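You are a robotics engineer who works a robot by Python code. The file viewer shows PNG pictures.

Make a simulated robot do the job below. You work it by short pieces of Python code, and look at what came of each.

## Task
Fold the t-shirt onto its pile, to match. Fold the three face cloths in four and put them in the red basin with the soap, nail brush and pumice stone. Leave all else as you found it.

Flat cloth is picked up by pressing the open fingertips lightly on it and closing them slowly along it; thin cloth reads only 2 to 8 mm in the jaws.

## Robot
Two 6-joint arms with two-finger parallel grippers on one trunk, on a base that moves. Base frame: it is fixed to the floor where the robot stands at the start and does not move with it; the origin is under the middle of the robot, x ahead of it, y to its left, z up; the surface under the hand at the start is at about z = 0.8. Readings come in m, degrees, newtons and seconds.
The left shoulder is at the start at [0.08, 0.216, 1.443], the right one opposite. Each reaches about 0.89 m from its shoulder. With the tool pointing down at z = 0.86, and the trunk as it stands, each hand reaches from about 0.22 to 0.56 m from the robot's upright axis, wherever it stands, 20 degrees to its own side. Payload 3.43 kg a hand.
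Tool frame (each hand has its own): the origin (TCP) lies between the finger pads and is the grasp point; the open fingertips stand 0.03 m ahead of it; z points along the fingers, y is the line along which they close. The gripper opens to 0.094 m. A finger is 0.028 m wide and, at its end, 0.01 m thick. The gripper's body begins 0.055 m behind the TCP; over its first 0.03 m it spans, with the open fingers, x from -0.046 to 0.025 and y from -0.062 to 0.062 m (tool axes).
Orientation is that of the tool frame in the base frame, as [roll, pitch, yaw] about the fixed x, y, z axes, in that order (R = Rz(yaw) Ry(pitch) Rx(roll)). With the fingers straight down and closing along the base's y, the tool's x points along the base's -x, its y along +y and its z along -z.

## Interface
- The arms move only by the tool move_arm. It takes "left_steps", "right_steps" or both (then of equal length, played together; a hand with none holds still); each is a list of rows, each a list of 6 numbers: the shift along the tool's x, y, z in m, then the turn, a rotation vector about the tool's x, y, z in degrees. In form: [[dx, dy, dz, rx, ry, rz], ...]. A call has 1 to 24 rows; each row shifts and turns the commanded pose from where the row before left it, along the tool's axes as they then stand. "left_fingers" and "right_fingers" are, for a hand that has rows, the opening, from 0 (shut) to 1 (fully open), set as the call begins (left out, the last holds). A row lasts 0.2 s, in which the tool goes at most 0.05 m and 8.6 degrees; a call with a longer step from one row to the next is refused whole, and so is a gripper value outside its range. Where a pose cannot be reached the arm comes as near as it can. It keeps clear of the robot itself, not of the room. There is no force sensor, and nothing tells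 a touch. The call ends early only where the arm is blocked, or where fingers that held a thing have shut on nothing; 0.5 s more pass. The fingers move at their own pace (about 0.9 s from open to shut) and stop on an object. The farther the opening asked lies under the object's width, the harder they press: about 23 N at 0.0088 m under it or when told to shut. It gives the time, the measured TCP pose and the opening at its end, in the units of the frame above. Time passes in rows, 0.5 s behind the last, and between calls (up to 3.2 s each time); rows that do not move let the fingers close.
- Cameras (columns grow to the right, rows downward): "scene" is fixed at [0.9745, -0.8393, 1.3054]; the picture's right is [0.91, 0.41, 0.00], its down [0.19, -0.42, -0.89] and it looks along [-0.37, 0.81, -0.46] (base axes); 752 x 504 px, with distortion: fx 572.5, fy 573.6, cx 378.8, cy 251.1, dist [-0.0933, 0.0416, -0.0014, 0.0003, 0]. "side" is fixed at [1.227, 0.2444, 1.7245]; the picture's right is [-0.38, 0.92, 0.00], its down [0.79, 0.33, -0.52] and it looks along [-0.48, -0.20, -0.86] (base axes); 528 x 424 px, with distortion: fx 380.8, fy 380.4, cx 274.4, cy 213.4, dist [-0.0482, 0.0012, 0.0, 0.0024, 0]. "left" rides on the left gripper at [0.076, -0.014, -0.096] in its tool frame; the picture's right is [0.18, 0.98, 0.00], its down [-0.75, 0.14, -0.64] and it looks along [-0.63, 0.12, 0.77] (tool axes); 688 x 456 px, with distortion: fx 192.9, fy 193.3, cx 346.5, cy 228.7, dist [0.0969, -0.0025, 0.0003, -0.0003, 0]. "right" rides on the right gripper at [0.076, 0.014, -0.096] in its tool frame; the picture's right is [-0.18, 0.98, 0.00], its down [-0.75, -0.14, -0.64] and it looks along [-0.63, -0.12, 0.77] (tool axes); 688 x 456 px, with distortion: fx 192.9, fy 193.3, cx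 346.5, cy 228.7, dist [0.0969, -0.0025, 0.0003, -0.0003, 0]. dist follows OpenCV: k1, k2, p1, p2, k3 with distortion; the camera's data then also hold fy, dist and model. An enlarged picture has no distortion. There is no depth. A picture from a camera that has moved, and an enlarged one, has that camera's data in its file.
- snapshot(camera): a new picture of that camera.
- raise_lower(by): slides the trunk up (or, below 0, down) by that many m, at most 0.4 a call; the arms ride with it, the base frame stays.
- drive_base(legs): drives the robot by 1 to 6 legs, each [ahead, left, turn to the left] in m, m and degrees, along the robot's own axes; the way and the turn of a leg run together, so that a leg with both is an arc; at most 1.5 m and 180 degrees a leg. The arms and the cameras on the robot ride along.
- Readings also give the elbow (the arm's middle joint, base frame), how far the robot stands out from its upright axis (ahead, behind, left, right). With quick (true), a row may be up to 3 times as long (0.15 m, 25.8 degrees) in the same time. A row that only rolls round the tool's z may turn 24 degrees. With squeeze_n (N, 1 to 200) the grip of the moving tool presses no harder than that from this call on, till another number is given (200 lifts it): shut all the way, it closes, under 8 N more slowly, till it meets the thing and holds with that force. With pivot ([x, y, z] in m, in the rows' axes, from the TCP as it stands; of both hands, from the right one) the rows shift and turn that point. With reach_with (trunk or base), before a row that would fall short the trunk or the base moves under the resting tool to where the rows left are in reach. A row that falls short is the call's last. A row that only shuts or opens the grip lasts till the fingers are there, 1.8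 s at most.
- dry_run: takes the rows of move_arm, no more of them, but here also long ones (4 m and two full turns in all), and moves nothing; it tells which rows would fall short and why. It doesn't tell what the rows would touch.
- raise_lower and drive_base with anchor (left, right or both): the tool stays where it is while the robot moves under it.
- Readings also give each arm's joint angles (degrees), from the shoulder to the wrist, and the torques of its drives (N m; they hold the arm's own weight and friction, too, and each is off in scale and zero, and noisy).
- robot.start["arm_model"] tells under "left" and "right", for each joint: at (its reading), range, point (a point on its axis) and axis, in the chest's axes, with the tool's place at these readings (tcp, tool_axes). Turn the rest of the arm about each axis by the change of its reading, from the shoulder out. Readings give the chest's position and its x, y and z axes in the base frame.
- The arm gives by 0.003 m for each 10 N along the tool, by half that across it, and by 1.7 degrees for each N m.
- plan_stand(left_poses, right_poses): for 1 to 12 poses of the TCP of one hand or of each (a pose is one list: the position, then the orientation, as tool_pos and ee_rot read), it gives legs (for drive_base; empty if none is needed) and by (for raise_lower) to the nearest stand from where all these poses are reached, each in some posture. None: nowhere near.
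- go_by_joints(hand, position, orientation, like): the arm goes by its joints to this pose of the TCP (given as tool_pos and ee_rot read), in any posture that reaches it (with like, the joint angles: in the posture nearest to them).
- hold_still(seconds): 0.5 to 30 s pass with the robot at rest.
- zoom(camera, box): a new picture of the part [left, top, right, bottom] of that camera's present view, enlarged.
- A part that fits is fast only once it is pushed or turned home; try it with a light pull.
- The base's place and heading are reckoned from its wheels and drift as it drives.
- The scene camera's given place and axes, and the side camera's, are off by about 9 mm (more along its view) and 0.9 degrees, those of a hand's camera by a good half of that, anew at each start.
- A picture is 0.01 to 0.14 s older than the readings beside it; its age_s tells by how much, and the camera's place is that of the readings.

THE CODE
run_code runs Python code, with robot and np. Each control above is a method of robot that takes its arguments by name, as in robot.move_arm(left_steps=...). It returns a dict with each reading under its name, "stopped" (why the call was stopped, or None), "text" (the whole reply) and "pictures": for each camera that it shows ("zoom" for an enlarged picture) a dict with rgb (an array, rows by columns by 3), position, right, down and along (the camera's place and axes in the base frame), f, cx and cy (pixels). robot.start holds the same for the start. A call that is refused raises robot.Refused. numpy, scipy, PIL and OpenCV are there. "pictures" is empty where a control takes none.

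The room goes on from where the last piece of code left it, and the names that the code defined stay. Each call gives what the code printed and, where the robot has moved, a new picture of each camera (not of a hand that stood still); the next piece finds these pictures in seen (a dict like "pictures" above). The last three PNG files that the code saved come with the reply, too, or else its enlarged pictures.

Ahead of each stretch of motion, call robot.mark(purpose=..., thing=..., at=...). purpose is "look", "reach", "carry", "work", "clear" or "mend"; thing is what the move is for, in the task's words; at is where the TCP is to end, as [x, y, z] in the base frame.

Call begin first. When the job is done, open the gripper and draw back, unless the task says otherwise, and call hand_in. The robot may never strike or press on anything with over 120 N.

Request:
begin()

```text
The code runs in /workdir/runs/start0.
time_s: 0.0
left_tool_pos: [0.5789, 0.2685, 1.024]
left_ee_rot: [-180.0, 0.0, -180.0]
left_grip_width: 0.094
left_joint angles: [6.0, 26.7, 0.0, 87.0, 0.0, -113.8, -6.0]
left_joint torques: [0.48, 16.02, 0.49, 6.03, -0.03, -0.04, 0.02]
left_elbow: [0.275, 0.236, 1.135]
right_tool_pos: [0.5069, -0.2308, 0.9306]
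right_ee_rot: [-180.0, 0.0, -180.0]
right_grip_width: 0.094
right_joint angles: [2.0, 11.7, 0.0, 92.3, 0.0, -104.0, -2.0]
right_joint torques: [0.69, 12.07, -0.69, 8.09, -0.09, -0.1, -0.24]
right_elbow: [0.19, -0.22, 1.095]
trunk travel left (down, up): [-0.774, 0.066]
robot x, y, heading: [0.0007, -0.0028, -0.2]
stands out: [0.62, 0.33, 0.33, 0.3]
chest position: [0.0004, -0.0, 1.4423]
chest axes: [[1.0, 0.0, -0.0003], [0.0, 1.0, 0.0], [0.0003, 0.0, 1.0]]
at 0 s; pictures: scene, right, left, side
```

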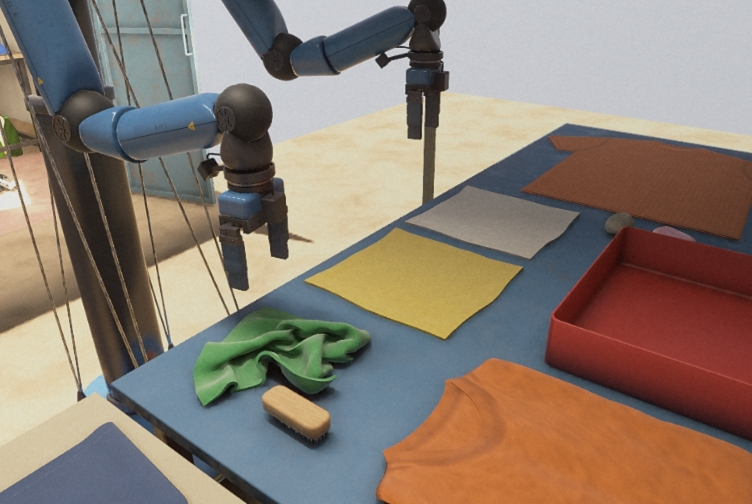

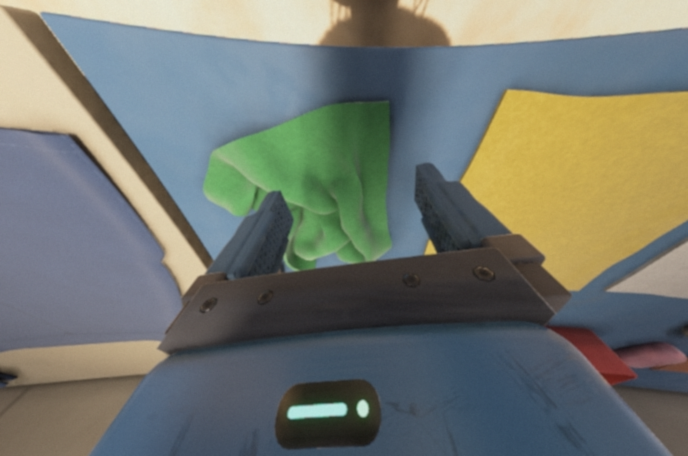

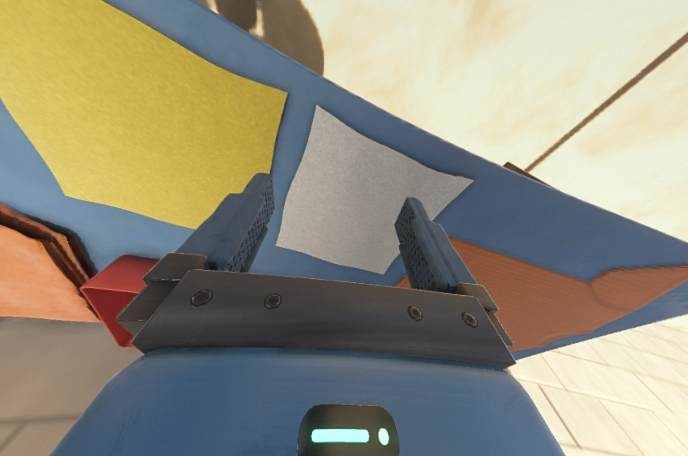

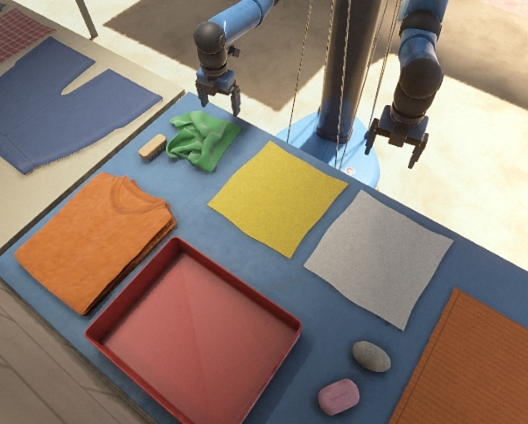

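```python
import cv2, json
from PIL import Image
S=robot.start
print([k for k in S.keys()])
for k,v in S['pictures'].items():
    print(k,{a:(b if a!='rgb' else b.shape) for a,b in v.items()})
print(S['arm_model'])
for k in ['scene','side']:
    im=Image.fromarray(S['pictures'][k]['rgb']); im.resize((im.width*2,im.height*2),Image.LANCZOS).save(f'{k}2.png')
```

```text
['stopped', 'text', 'time_s', 'left_tool_pos', 'left_ee_rot', 'left_grip_width', 'left_joint angles', 'left_joint torques', 'left_elbow', 'right_tool_pos', 'right_ee_rot', 'right_grip_width', 'right_joint angles', 'right_joint torques', 'right_elbow', 'trunk travel left (down, up)', 'robot x, y, heading', 'stands out', 'chest position', 'chest axes', 'pictures', 'arm_model']
scene {'position': array([ 0.9745, -0.8393,  1.3054]), 'right': array([0.9106, 0.4133, 0.    ]), 'down': array([ 0.1885, -0.4152, -0.89  ]), 'along': array([-0.3679,  0.8104, -0.456 ]), 'f': 572.5, 'cx': 378.8, 'cy': 251.1, 'fy': 573.6, 'dist': array([-0.0933,  0.0416, -0.0014,  0.0003,  0.    ]), 'model': 'radial', 'age_s': 0.102, 'rgb': (504, 752, 3)}
right {'position': array([ 0.4303, -0.2166,  1.0279]), 'right': array([0.1847, 0.9828, 0.0017]), 'down': array([ 0.7541, -0.1429,  0.6411]), 'along': array([ 0.6303, -0.1172, -0.7675]), 'f': 192.9, 'cx': 346.5, 'cy': 228.7, 'fy': 193.3, 'dist': array([ 0.0969, -0.0025,  0.0003, -0.0003,  0.    ]), 'model': 'radial', 'age_s': 0.078, 'rgb': (456, 688, 3)}
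left {'position': array([0.5024, 0.2543, 1.1207]), 'right': array([-0.1845,  0.9828,  0.0021]), 'down': array([0.7543, 0.1403, 0.6414]), 'along': array([ 0.6301,  0.12  , -0.7672]), 'f': 192.9, 'cx': 346.5, 'cy': 228.7, 'fy': 193.3, 'dist': array([ 0.0969, -0.0025,  0.0003, -0.0003,  0.    ]), 'model': 'radial', 'age_s': 0.073, 'rgb': (456, 688, 3)}
side {'position': array([1.227 , 0.2444, 1.7245]), 'right': array([-0.3828,  0.9238,  0.    ]), 'down': array([ 0.7919,  0.3281, -0.515 ]), 'along': array([-0.4758, -0.1971, -0.8572]), 'f': 380.8, 'cx': 274.4, 'cy': 213.4, 'fy': 380.4, 'dist': array([-0.0482,  0.0012,  0.    ,  0.0024,  0.    ]), 'model': 'radial', 'age_s': 0.084, 'rgb': (424, 528, 3)}
{'left': {'at': [6.04, 26.7, 0.0, 87.05, -0.03, -113.76, -6.02], 'range': [[-107.0, 107.0], [-66.0, 124.0], [0.0, 0.0], [2.0, 147.0], [-164.0, 164.0], [-115.0, 115.0], [-172.0, 172.0]], 'point': [[0.0796, 0.2156, 0.1021], [0.0796, 0.2156, 0.0002], [0.1282, 0.2208, -0.0969], [0.2745, 0.2362, -0.3069], [0.3819, 0.2476, -0.2998], [0.5784, 0.2684, -0.2128], [0.5784, 0.2684, -0.2828]], 'axis': [[-0.0003, 0.0, 1.0], [0.1052, -0.9944, 0.0], [0.0, 0.0, 0.0], [0.1052, -0.9944, 0.0], [-0.9101, -0.0963, -0.403], [0.1054, -0.9944, -0.0004], [0.0, -0.0004, 1.0]], 'slides': [False, False, False, False, False, False, False], 'tcp': [0.5784, 0.2685, -0.4178], 'tool_axes': [[-1.0, -0.0006, 0.0], [-0.0006, 1.0, 0.0004], [0.0, 0.0004, -1.0]]}, 'right': {'at': [2.04, 11.71, 0.0, 92.28, 0.02, -103.98, -2.0], 'range': [[-107.0, 107.0], [-66.0, 124.0], [0.0, 0.0], [2.0, 147.0], [-164.0, 164.0], [-115.0, 115.0], [-172.0, 172.0]], 'point': [[0.0796, -0.2156, 0.1021], [0.0796, -0.2156, 0.0002], [0.1017, -0.2164, -0.1062], [0.1895, -0.2195, -0.3471], [0.2969, -0.2234, -0.3584], [0.5063, -0.2308, -0.3062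], [0.5064, -0.2308, -0.3762]], 'axis': [[0.0003, 0.0, -1.0], [-0.0356, -0.9994, 0.0], [0.0, 0.0, 0.0], [-0.0356, -0.9994, 0.0], [0.9697, -0.0345, 0.242], [-0.0355, -0.9994, -0.0003], [0.0005, 0.0003, -1.0]], 'slides': [False, False, False, False, False, False, False], 'tcp': [0.5064, -0.2308, -0.5112], 'tool_axes': [[-1.0, 0.0006, -0.0005], [0.0006, 1.0, 0.0003], [0.0005, 0.0003, -1.0]]}}
at 0 s; pictures: scene2.png, side2.png
```

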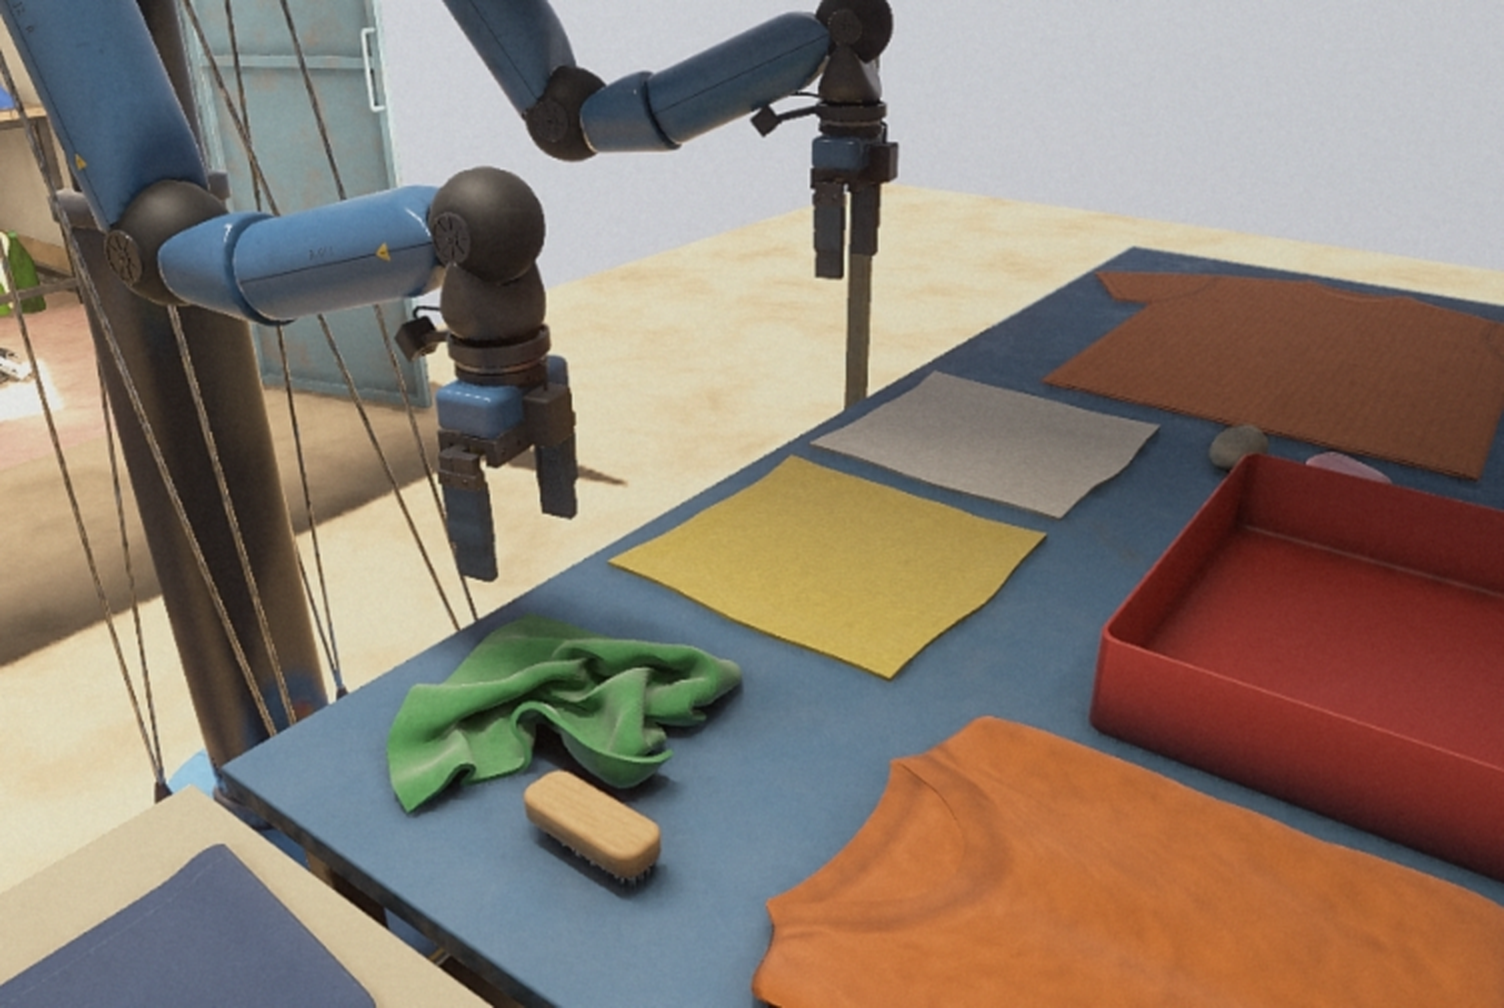

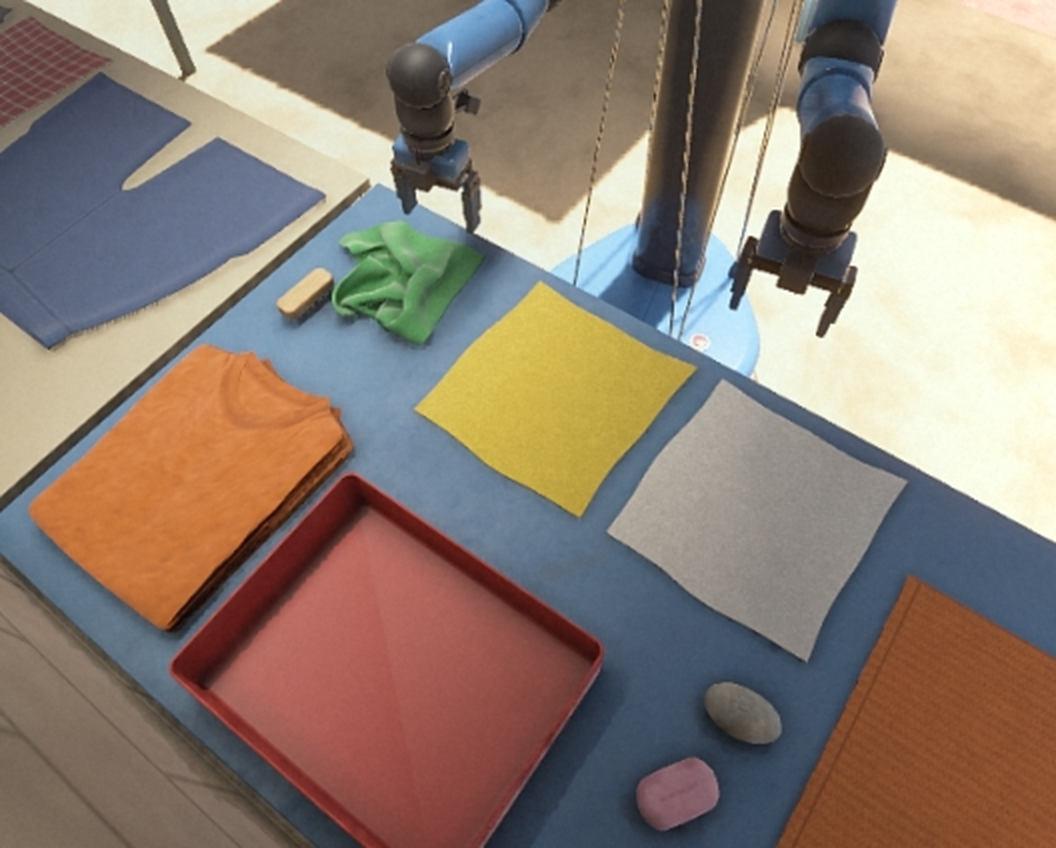

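```python
from scipy.spatial.transform import Rotation as Rot
from PIL import ImageDraw
def Kmat(p): return np.array([[p['f'],0,p['cx']],[0,p.get('fy',p['f']),p['cy']],[0,0,1.]])
def distc(p): return np.array(p.get('dist',np.zeros(5)),float)
def Rcam(p): return np.array([p['right'],p['down'],p['along']],float)
def proj(p,P):
    P=np.atleast_2d(np.array(P,float)); c=(P-p['position'])@Rcam(p).T
    x=c[:,0]/c[:,2]; y=c[:,1]/c[:,2]; k1,k2,p1,p2,k3=distc(p); r2=x*x+y*y
    d=1+k1*r2+k2*r2**2+k3*r2**3
    xd=x*d+2*p1*x*y+p2*(r2+2*x*x); yd=y*d+p1*(r2+2*y*y)+2*p2*x*y
    uv=np.stack([p['f']*xd+p['cx'],p.get('fy',p['f'])*yd+p['cy']],1)
    uv[(c[:,2]<=0.01)|(r2>12)]=-1e4
    return uv
def ray(p,u,v):
    k1,k2,p1,p2,k3=distc(p)
    xd=(u-p['cx'])/p['f']; yd=(v-p['cy'])/p.get('fy',p['f']); x,y=xd,yd
    for i in range(200):
        r2=x*x+y*y; d=1+k1*r2+k2*r2**2+k3*r2**3
        x=0.5*x+0.5*(xd-(2*p1*x*y+p2*(r2+2*x*x)))/d; y=0.5*y+0.5*(yd-(p1*(r2+2*y*y)+2*p2*x*y))/d
    d=np.array([x,y,1.])@Rcam(p); return np.array(p['position'],float),d/np.linalg.norm(d)
def onz(p,u,v,z=0.8):
    o,d=ray(p,u,v); return o+d*(z-o[2])/d[2]
def tri(*rs):
    A=np.zeros((3,3));b=np.zeros(3)
    for o,d in rs:
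        M=np.eye(3)-np.outer(d,d);A+=M;b+=M@o
    X=np.linalg.solve(A,b)
    return X,[float(np.linalg.norm(np.cross(X-o,d))) for o,d in rs]
def ortho(p,xr,yr,z=0.8,res=0.001,grid=0.05,name=None,marks=None):
    # picture: up = +x, left = +y
    xs=np.arange(xr[1],xr[0],-res); ys=np.arange(yr[1],yr[0],-res)
    X,Y=np.meshgrid(xs,ys,indexing='ij')
    uv=proj(p,np.stack([X.ravel(),Y.ravel(),np.full(X.size,z)],1)).astype(np.float32)
    im=cv2.remap(p['rgb'],uv[:,0].reshape(X.shape),uv[:,1].reshape(X.shape),cv2.INTER_CUBIC)
    im=Image.fromarray(im); d=ImageDraw.Draw(im,'RGBA')
    if grid:
        for x in np.arange(np.ceil(xr[0]/grid)*grid,xr[1],grid):
            r=(xr[1]-x)/res; d.line([(0,r),(im.width,r)],fill=(255,255,255,60)); d.text((2,r+1),f'{x:.2f}',fill=(255,255,0,255))
        for y in np.arange(np.ceil(yr[0]/grid)*grid,yr[1],grid):
            c=(yr[1]-y)/res; d.line([(c,0),(c,im.height)],fill=(255,255,255,60)); d.text((c+2,2),f'{y:.2f}',fill=(255,255,0,255))
    if marks is not None:
        for m in marks:
            c=(yr[1]-m[1])/res; r=(xr[1]-m[0])/res; d.ellipse([c-3,r-3,c+3,r+3],outline=(255,0,255,255))
    if name: im.save(name)
    return im
P0=S['pictures']
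ortho(P0['side'],(0.25,1.3),(-0.7,0.9),name='a.png',res=0.0012)
ortho(P0['scene'],(0.25,1.3),(-0.7,1.4),name='b.png',res=0.0015)
ortho(P0['left'],(0.25,1.3),(-0.4,1.4),name='c.png',res=0.0015)
```

```text
at 0 s; pictures: a.png, b.png, c.png
```

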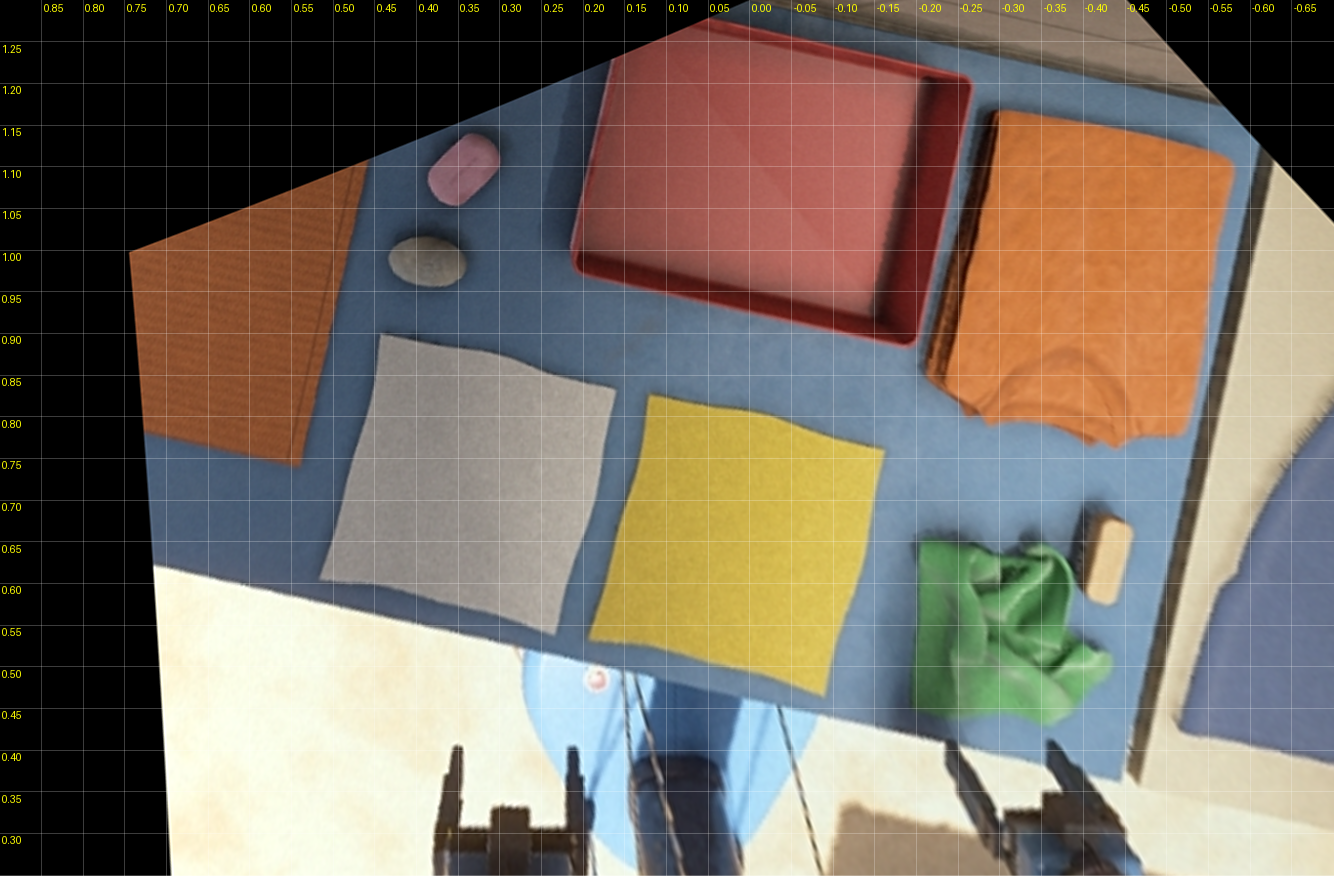

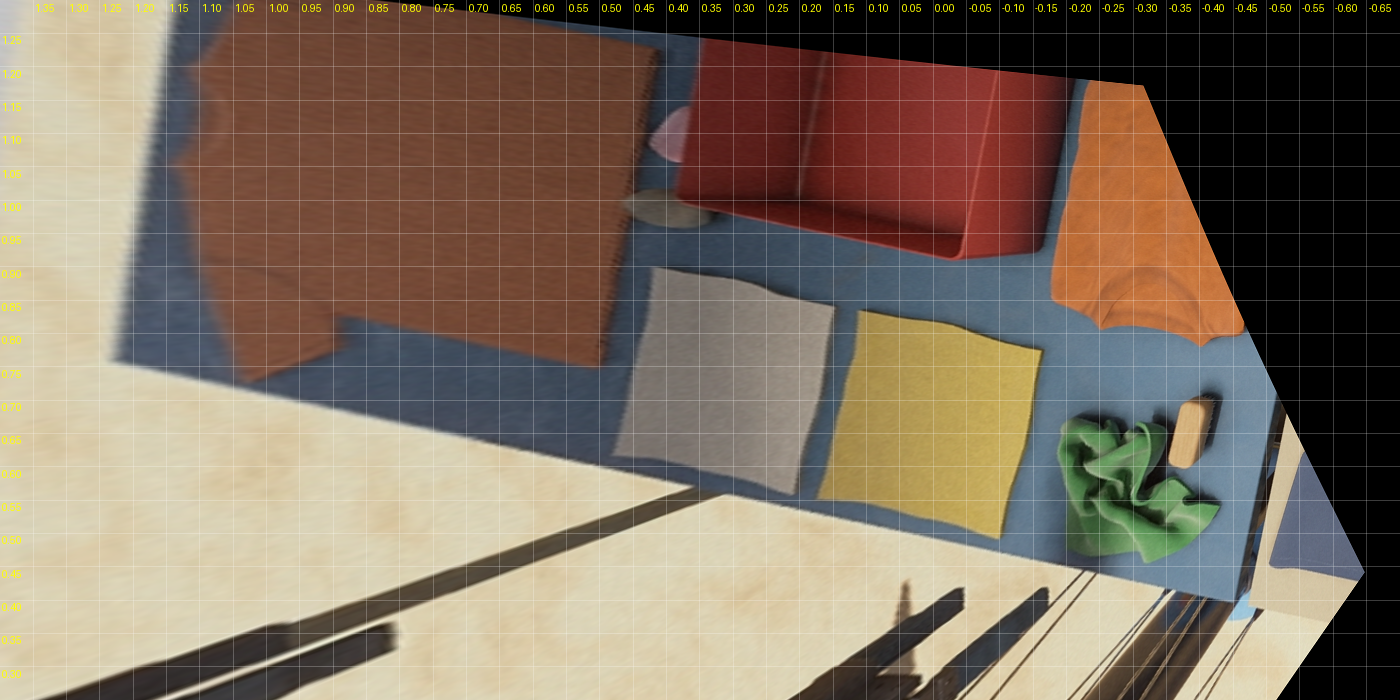

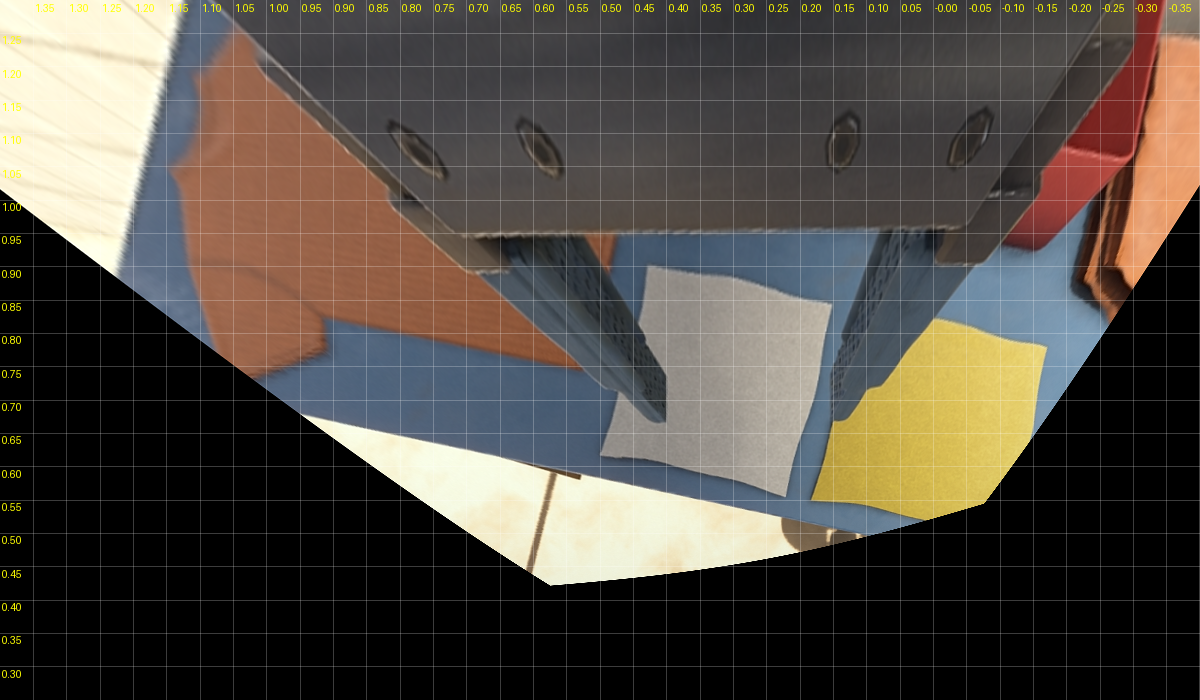

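```python
def zoom(cam,box,name=None):
    r=robot.zoom(camera=cam,box=list(box)); p=r['pictures']['zoom']
    if name: Image.fromarray(p['rgb']).save(name)
    return p
z1=zoom('side',[0,150,200,330],'a.png')
z2=zoom('scene',[360,330,752,504],'b.png')
z3=zoom('scene',[500,100,752,260],'c.png')
print({a:(b if a!='rgb' else b.shape) for a,b in z1.items()})
```

```text
{'position': array([1.227 , 0.2444, 1.7245]), 'right': array([-0.3828,  0.9238,  0.    ]), 'down': array([ 0.7919,  0.3281, -0.515 ]), 'along': array([-0.4758, -0.1971, -0.8572]), 'f': 867.9, 'cx': 658.9, 'cy': 149.2, 'age_s': 0.084, 'rgb': (425, 528, 3)}
at 0 s; pictures: a.png, b.png, c.png
```

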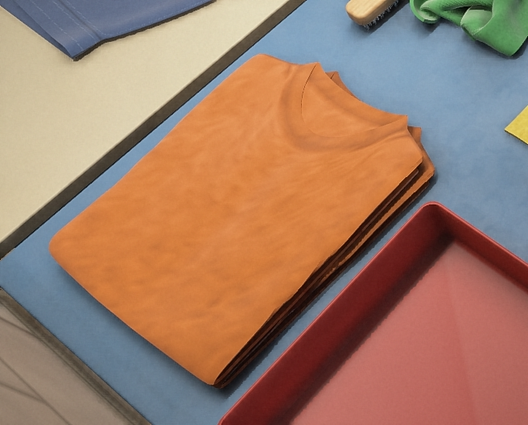

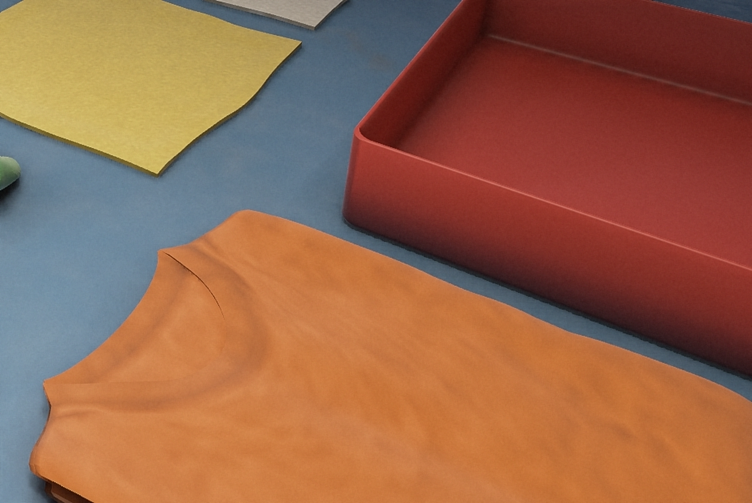

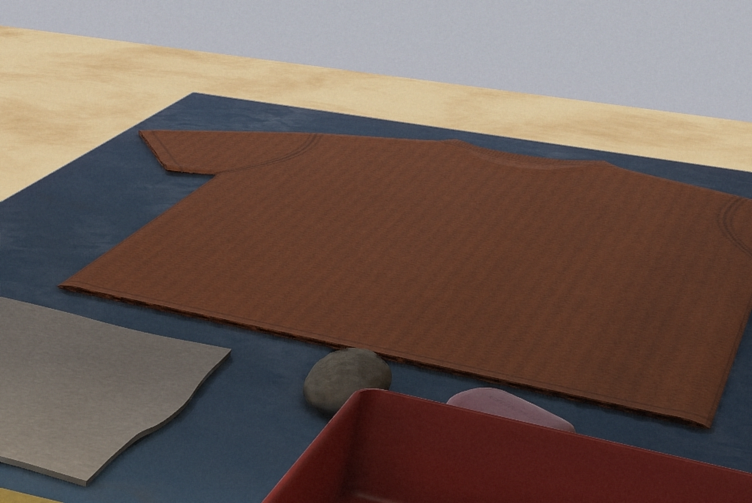

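```python
z1=zoom('side',[110,170,200,260],'a.png')
z2=zoom('side',[60,240,150,325],'b.png')
z3=zoom('scene',[620,125,745,175],'c.png')
```

```text
at 0 s; pictures: a.png, b.png, c.png
```

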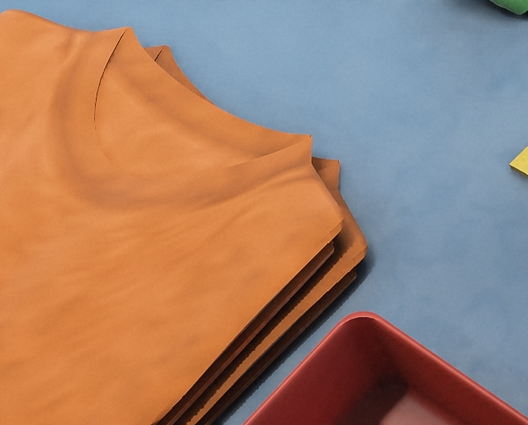

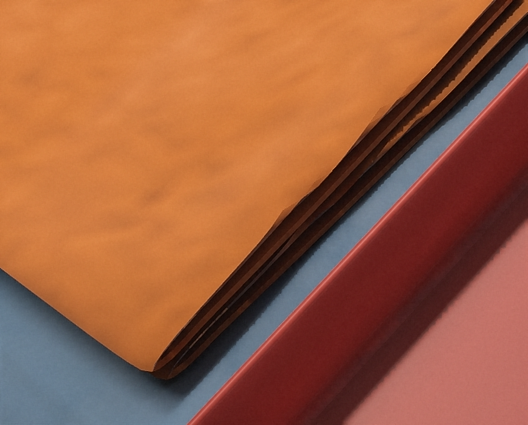

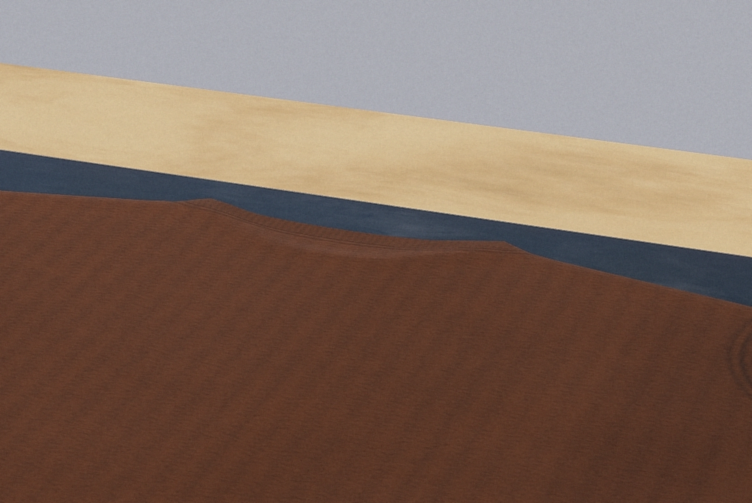

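```python
z1=zoom('left',[0,180,140,340],'a.png')
z2=zoom('scene',[180,290,390,450],'b.png')
z3=zoom('side',[130,95,255,185],'c.png')
```

```text
at 0 s; pictures: a.png, b.png, c.png
```

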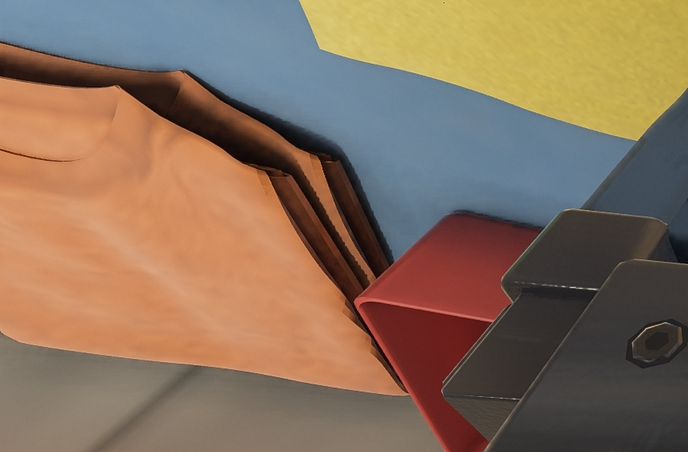

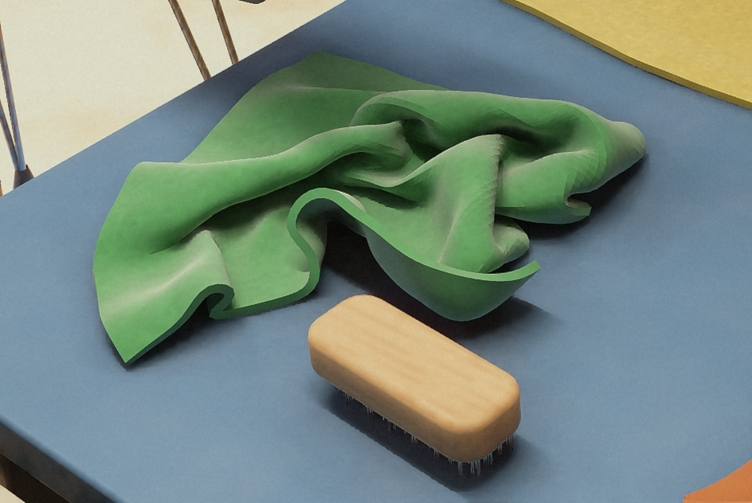

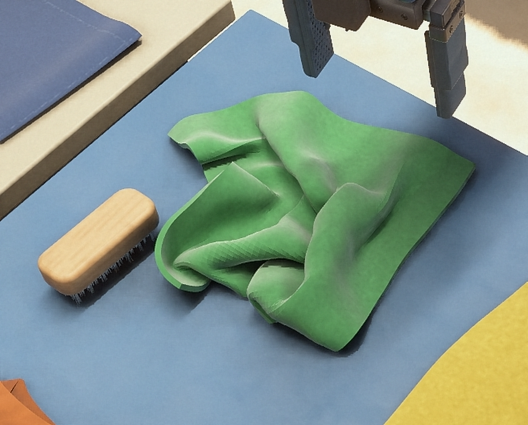

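```python
z1=zoom('side',[240,0,440,200],'a.png')
z2=zoom('scene',[0,100,330,480],'b.png')
z3=zoom('left',[440,60,688,400],'c.png')
```

```text
at 0 s; pictures: a.png, b.png, c.png
```

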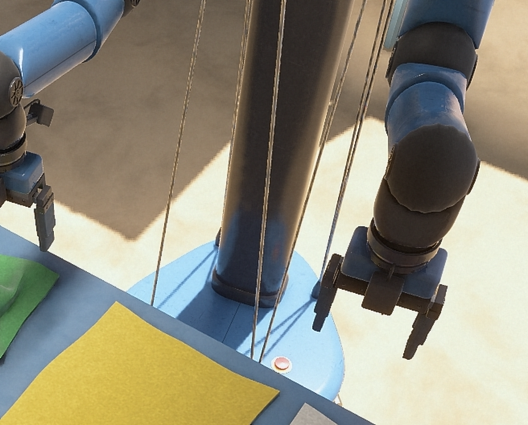

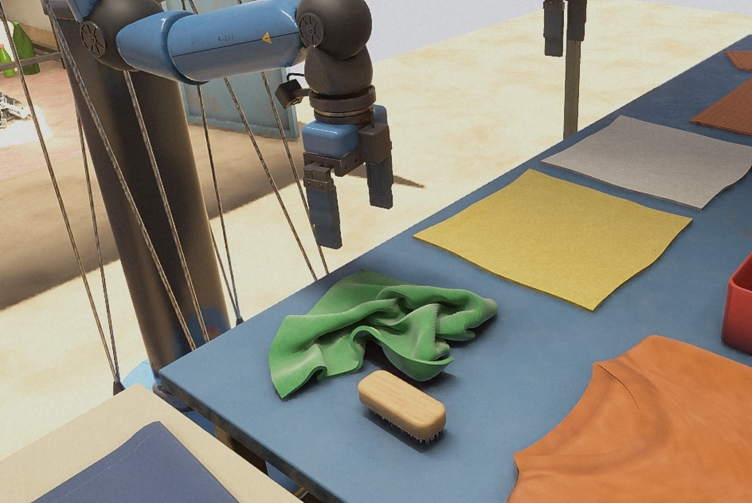

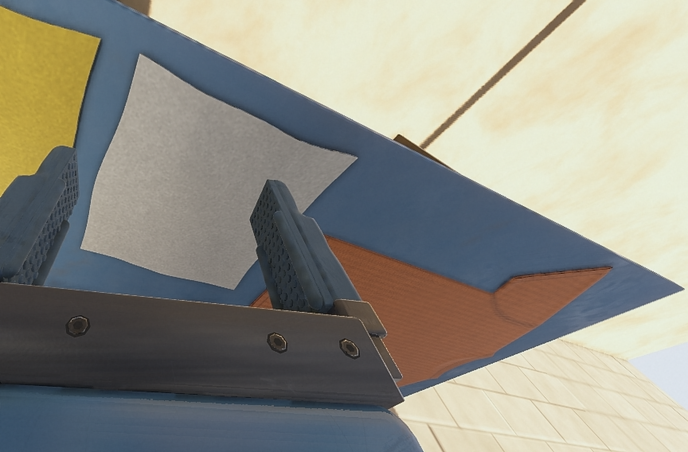

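```python
z1=zoom('scene',[340,0,560,230],'a.png')
ortho(P0['left'],(-0.6,1.4),(-0.4,2.4),z=0,name='b.png',res=0.003,grid=0.2)
z3=zoom('left',[480,0,688,200],'c.png')
```

```text
at 0 s; pictures: a.png, b.png, c.png
```

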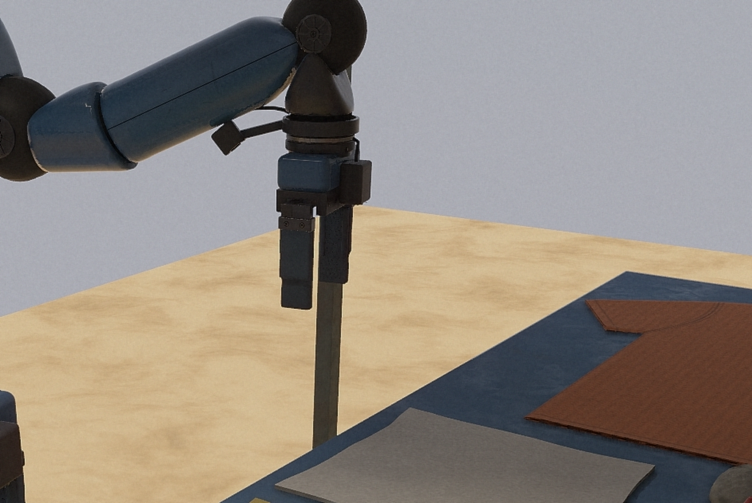

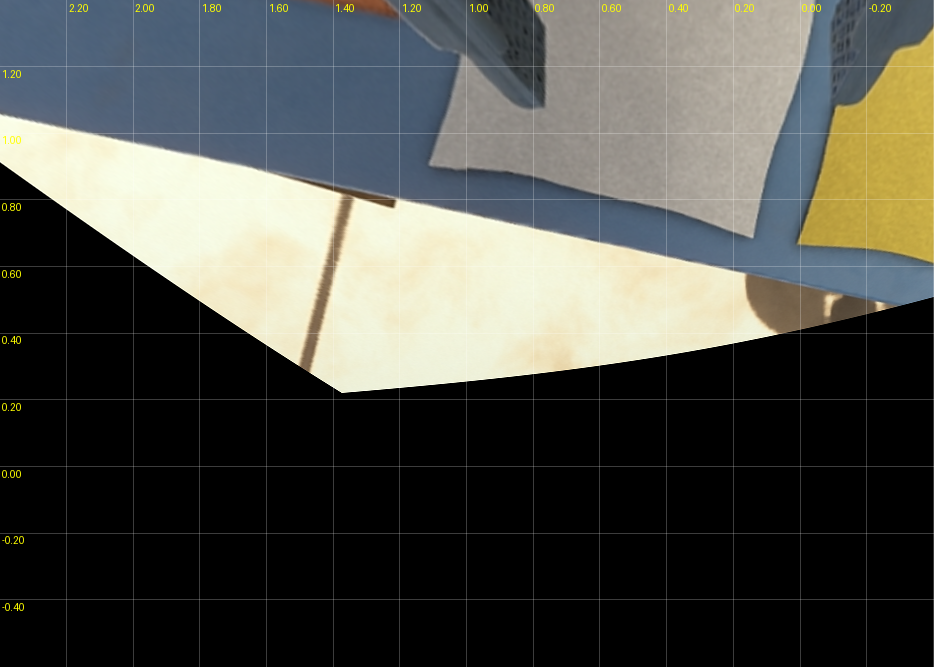

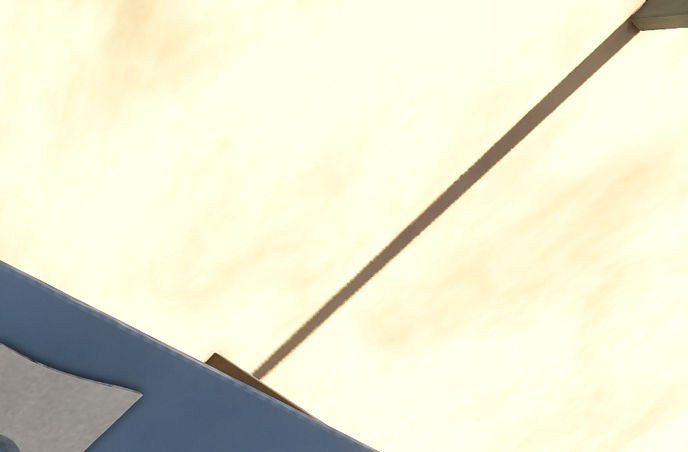

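```python
def zoom_at(cam,P,half=20,base=None):
    p=(base or P0)[cam]; uv=proj(p,P)[0]; H,W=p['rgb'].shape[:2]
    hw=half*W/H
    l=int(np.clip(uv[0]-hw,0,W-2*hw)); t=int(np.clip(uv[1]-half,0,H-2*half))
    return zoom(cam,[l,t,int(l+2*hw),int(t+2*half)])
feat={'y_nl':(0.545,0.185),'y_nr':(0.485,-0.095),'y_fl':(0.83,0.12),'y_fr':(0.77,-0.165),
      'g_nl':(0.61,0.50),'g_nr':(0.55,0.225),'g_fl':(0.90,0.435),'g_fr':(0.84,0.155)}
Z0={}
tiles=[]
for cam in ['scene','side','left','right']:
    row=[]
    for k,xy in feat.items():
        P=[xy[0],xy[1],0.803]
        uv=proj(P0[cam],P)[0]; H,W=P0[cam]['rgb'].shape[:2]
        t=np.zeros((180,180,3),np.uint8)
        if 0<uv[0]<W and 0<uv[1]<H:
            z=zoom_at(cam,P,half=40); Z0[cam,k]=z
            c=proj(z,P)[0].round().astype(int)
            big=cv2.copyMakeBorder(z['rgb'],200,200,200,200,cv2.BORDER_CONSTANT)
            t=big[c[1]+110:c[1]+290,c[0]+110:c[0]+290].copy()
            z['off']=c-90
        row.append(t)
    tiles.append(np.hstack(row))
Image.fromarray(np.vstack(tiles)).save('a.png')
```

```text
at 0 s; pictures: a.png
```

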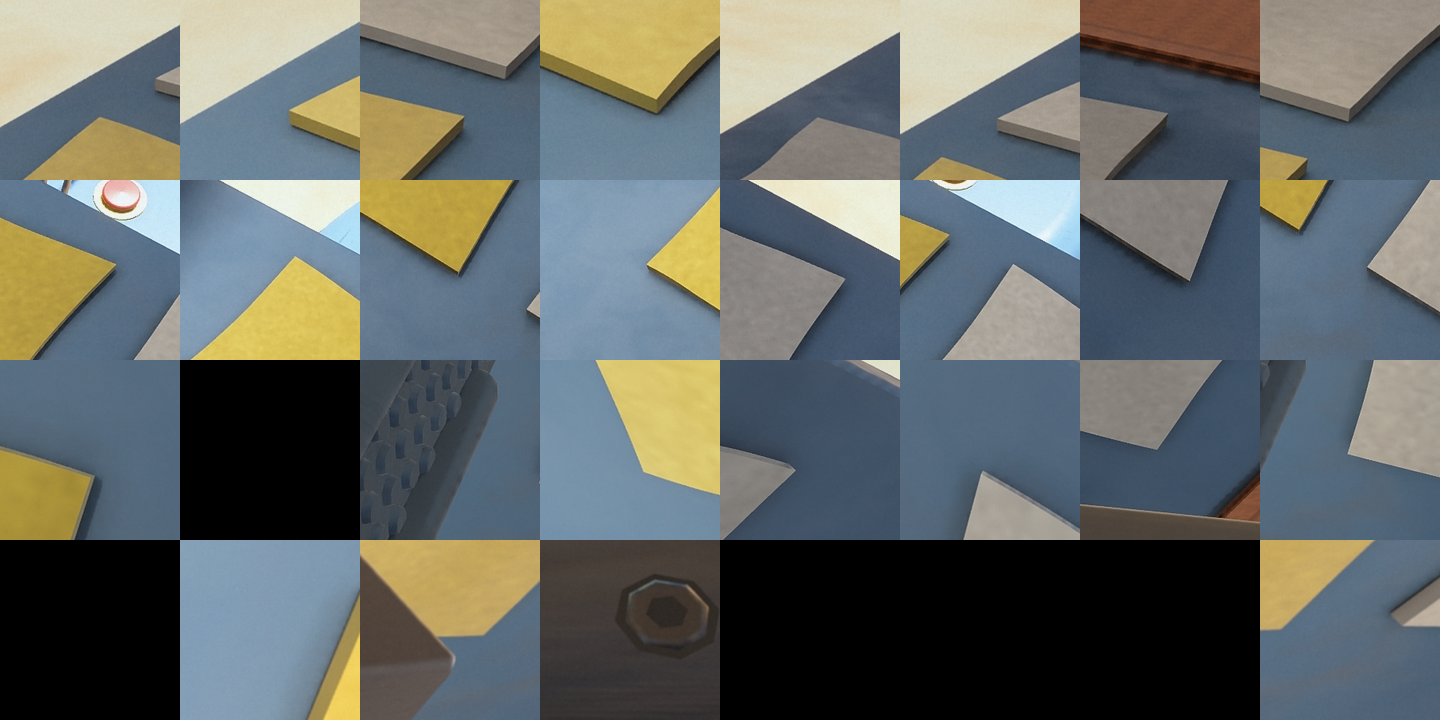

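```python
obs0={'scene':{'y_nl':(100,117),'y_nr':(110,111),'y_fl':(104,116),'y_fr':(117,99),'g_nl':(97,118),'g_nr':(97,118),'g_fl':(88,114),'g_fr':(89,109)},
'side':{'y_nl':(116,85),'y_nr':(115,77),'y_fl':(98,92),'y_fr':(107,85),'g_nl':(125,98),'g_nr':(113,84),'g_fl':(109,99),'g_fr':(107,87)},
'left':{'y_nl':(92,118),'y_fr':(104,112),'g_nl':(70,113),'g_nr':(82,116),'g_fl':(77,89),'g_fr':(88,94)},
'right':{'y_fl':(123,95),'g_fr':(143,86)}}
def pose(r,h):
    return np.array(r[h+'_tool_pos'],float),Rot.from_euler('xyz',r[h+'_ee_rot'],degrees=True).as_matrix()
def tipcorners(r,h):
    p,R=pose(r,h); w=r[h+'_grip_width']/2; out=[]
    for s in (-1,1):
        out.append([p+R@np.array([x,s*y,0.03]) for x,y in [(-.014,w),(.014,w),(.014,w+.01),(-.014,w+.01)]])
    return np.array(out)
tl=[]
ZT={}
for cam,h,half in [('scene','left',40),('scene','right',45),('side','left',40),('side','right',40),('left','left',100),('right','right',100)]:
    p,R=pose(S,h); z=zoom_at(cam,p+R@[0,0,0.02],half=half); ZT[cam,h]=z
    im=z['rgb'].copy()
    im=(255*(im/255.)**0.6).astype(np.uint8)
    for q in tipcorners(S,h):
        uv=proj(z,q); cv2.polylines(im,[uv.round().astype(np.int32)],True,(255,0,0),1)
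    tl.append(im)
Image.fromarray(np.hstack(tl[:2])).save('a.png');Image.fromarray(np.hstack(tl[2:4])).save('b.png');Image.fromarray(np.hstack(tl[4:])).save('c.png')
print([t.shape for t in tl])
```

```text
[(503, 752, 3), (503, 752, 3), (425, 528, 3), (425, 528, 3), (452, 688, 3), (452, 688, 3)]
at 0 s; pictures: a.png, b.png, c.png
```

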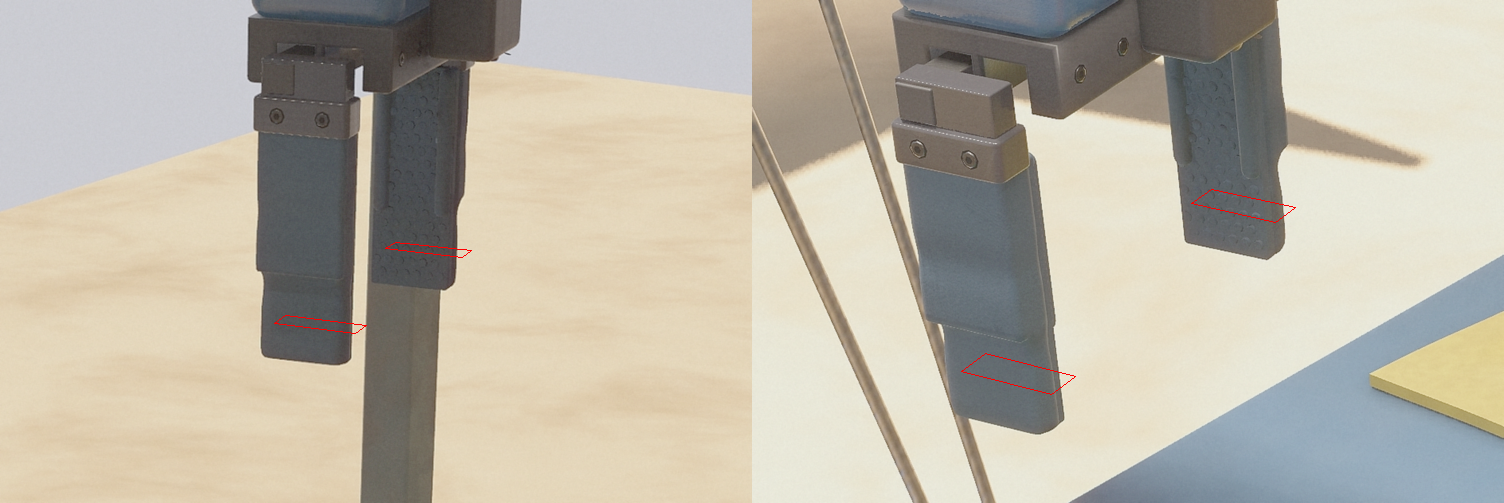

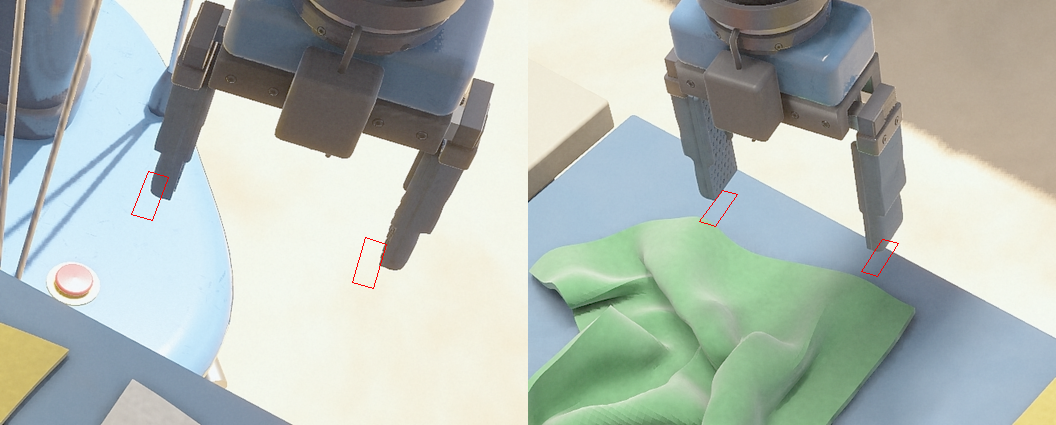

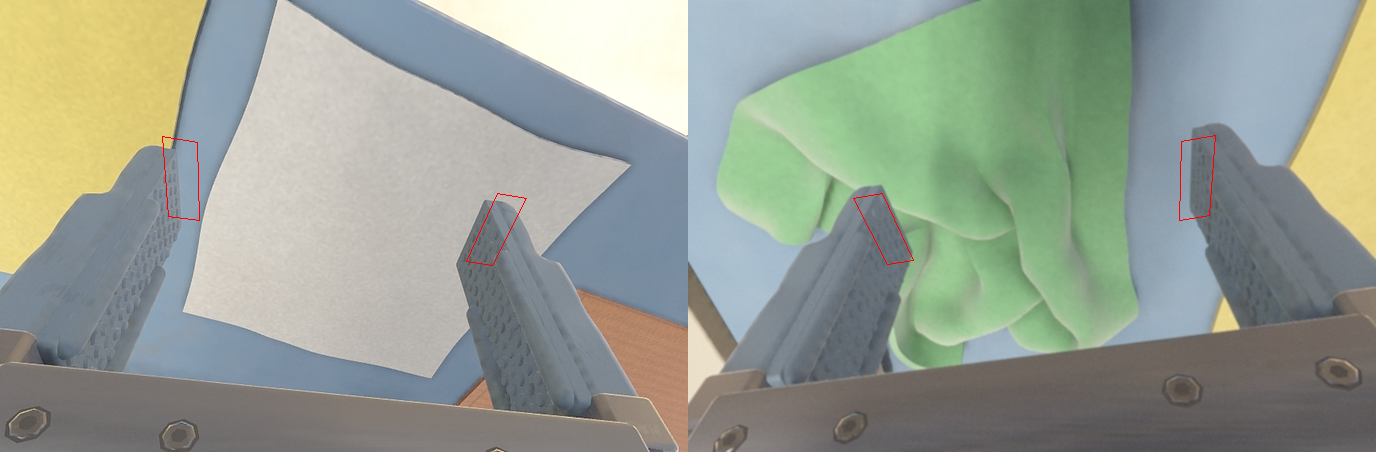

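```python
from scipy.optimize import least_squares
OBS=[]  # (cam, campos, camR, xy_norm, key or 3D point, sigma)
def addobs(cam,p,uv,key,sig=None):
    o,d=ray(p,*uv); c=Rcam(p)@d
    if sig is None: sig={'scene':0.0008,'side':0.001,'left':0.002,'right':0.002}[cam]
    OBS.append((cam,np.array(p['position'],float),Rcam(p),c/np.linalg.norm(c),key,sig))
for cam,dd in obs0.items():
    for k,uv in dd.items():
        z=Z0[cam,k]; addobs(cam,z,np.array(uv)+z['off'],k)
def tp(r,h,q): p,R=pose(r,h); return p+R@np.array(q)
for cam,h,uv,q,s in [('scene','left',(304,361),(0,-.057,.03),.0015),('scene','left',(411,287),(0,.047,.03),.0015),
 ('scene','right',(248,424),(0,-.057,.03),.0015),('scene','right',(475,251),(0,.047,.03),.0015),
 ('side','left',(162,198),(-.014,-.052,.03),.002),('side','left',(392,269),(-.014,.052,.03),.002),
 ('side','right',(180,198),(-.014,-.052,.03),.002),('side','right',(347,249),(-.014,.052,.03),.002),
 ('left','left',(176,149),(.014,-.047,.03),.01),('left','left',(181,225),(-.014,-.047,.03),.01),('left','left',(486,200),(.014,.047,.03),.01),('left','left',(457,264),(-.014,.047,.03),.01),
 ('right','right',(195,185),(.014,-.047,.03),.01),('right','right',(223,256),(-.014,-.047,.03),.01),('right','right',(505,128),(.014,.047,.03),.01),('right','right',(503,210),(-.014,.047,.03),.01)]:
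    addobs(cam,ZT[cam,h],uv,tp(S,h,q),s)
feat2={'t_nr':(0.385,-0.45,.8),'t_nl':(0.76,1.24,.8),'hem_n':(0.745,0.52,.803),'col_l':(0.82,-0.26,.84),'col_r':(0.79,-0.41,.84),'y_nr2':(0.485,-0.085,.803),'gr_A':(0.46,-0.2,.803),'slv':(0.73,1.03,.803)}
def montage(feats,cams,base,half=40,T=180,gamma=1.0):
    Zs={};tiles=[]
    for cam in cams:
        row=[]
        for k,P in feats.items():
            uv=proj(base[cam],P)[0]; H,W=base[cam]['rgb'].shape[:2]
            t=np.zeros((T,T,3),np.uint8)
            if 0<uv[0]<W and 0<uv[1]<H:
                z=zoom_at(cam,P,half=half,base=base); Zs[cam,k]=z
                c=proj(z,P)[0].round().astype(int)
                big=cv2.copyMakeBorder(z['rgb'],400,400,400,400,cv2.BORDER_CONSTANT)
                t=big[c[1]+400-T//2:c[1]+400+T//2,c[0]+400-T//2:c[0]+400+T//2].copy()
                z['off']=c-T//2
            row.append(t)
        tiles.append(np.hstack(row))
    im=np.vstack(tiles); im=(255*(im/255.)**gamma).astype(np.uint8)
    Image.fromarray(im).save('a.png'); return Zs
Z1=montage(feat2,['scene','side','left','right'],P0,half=50)
```

```text
at 0 s; pictures: a.png
```

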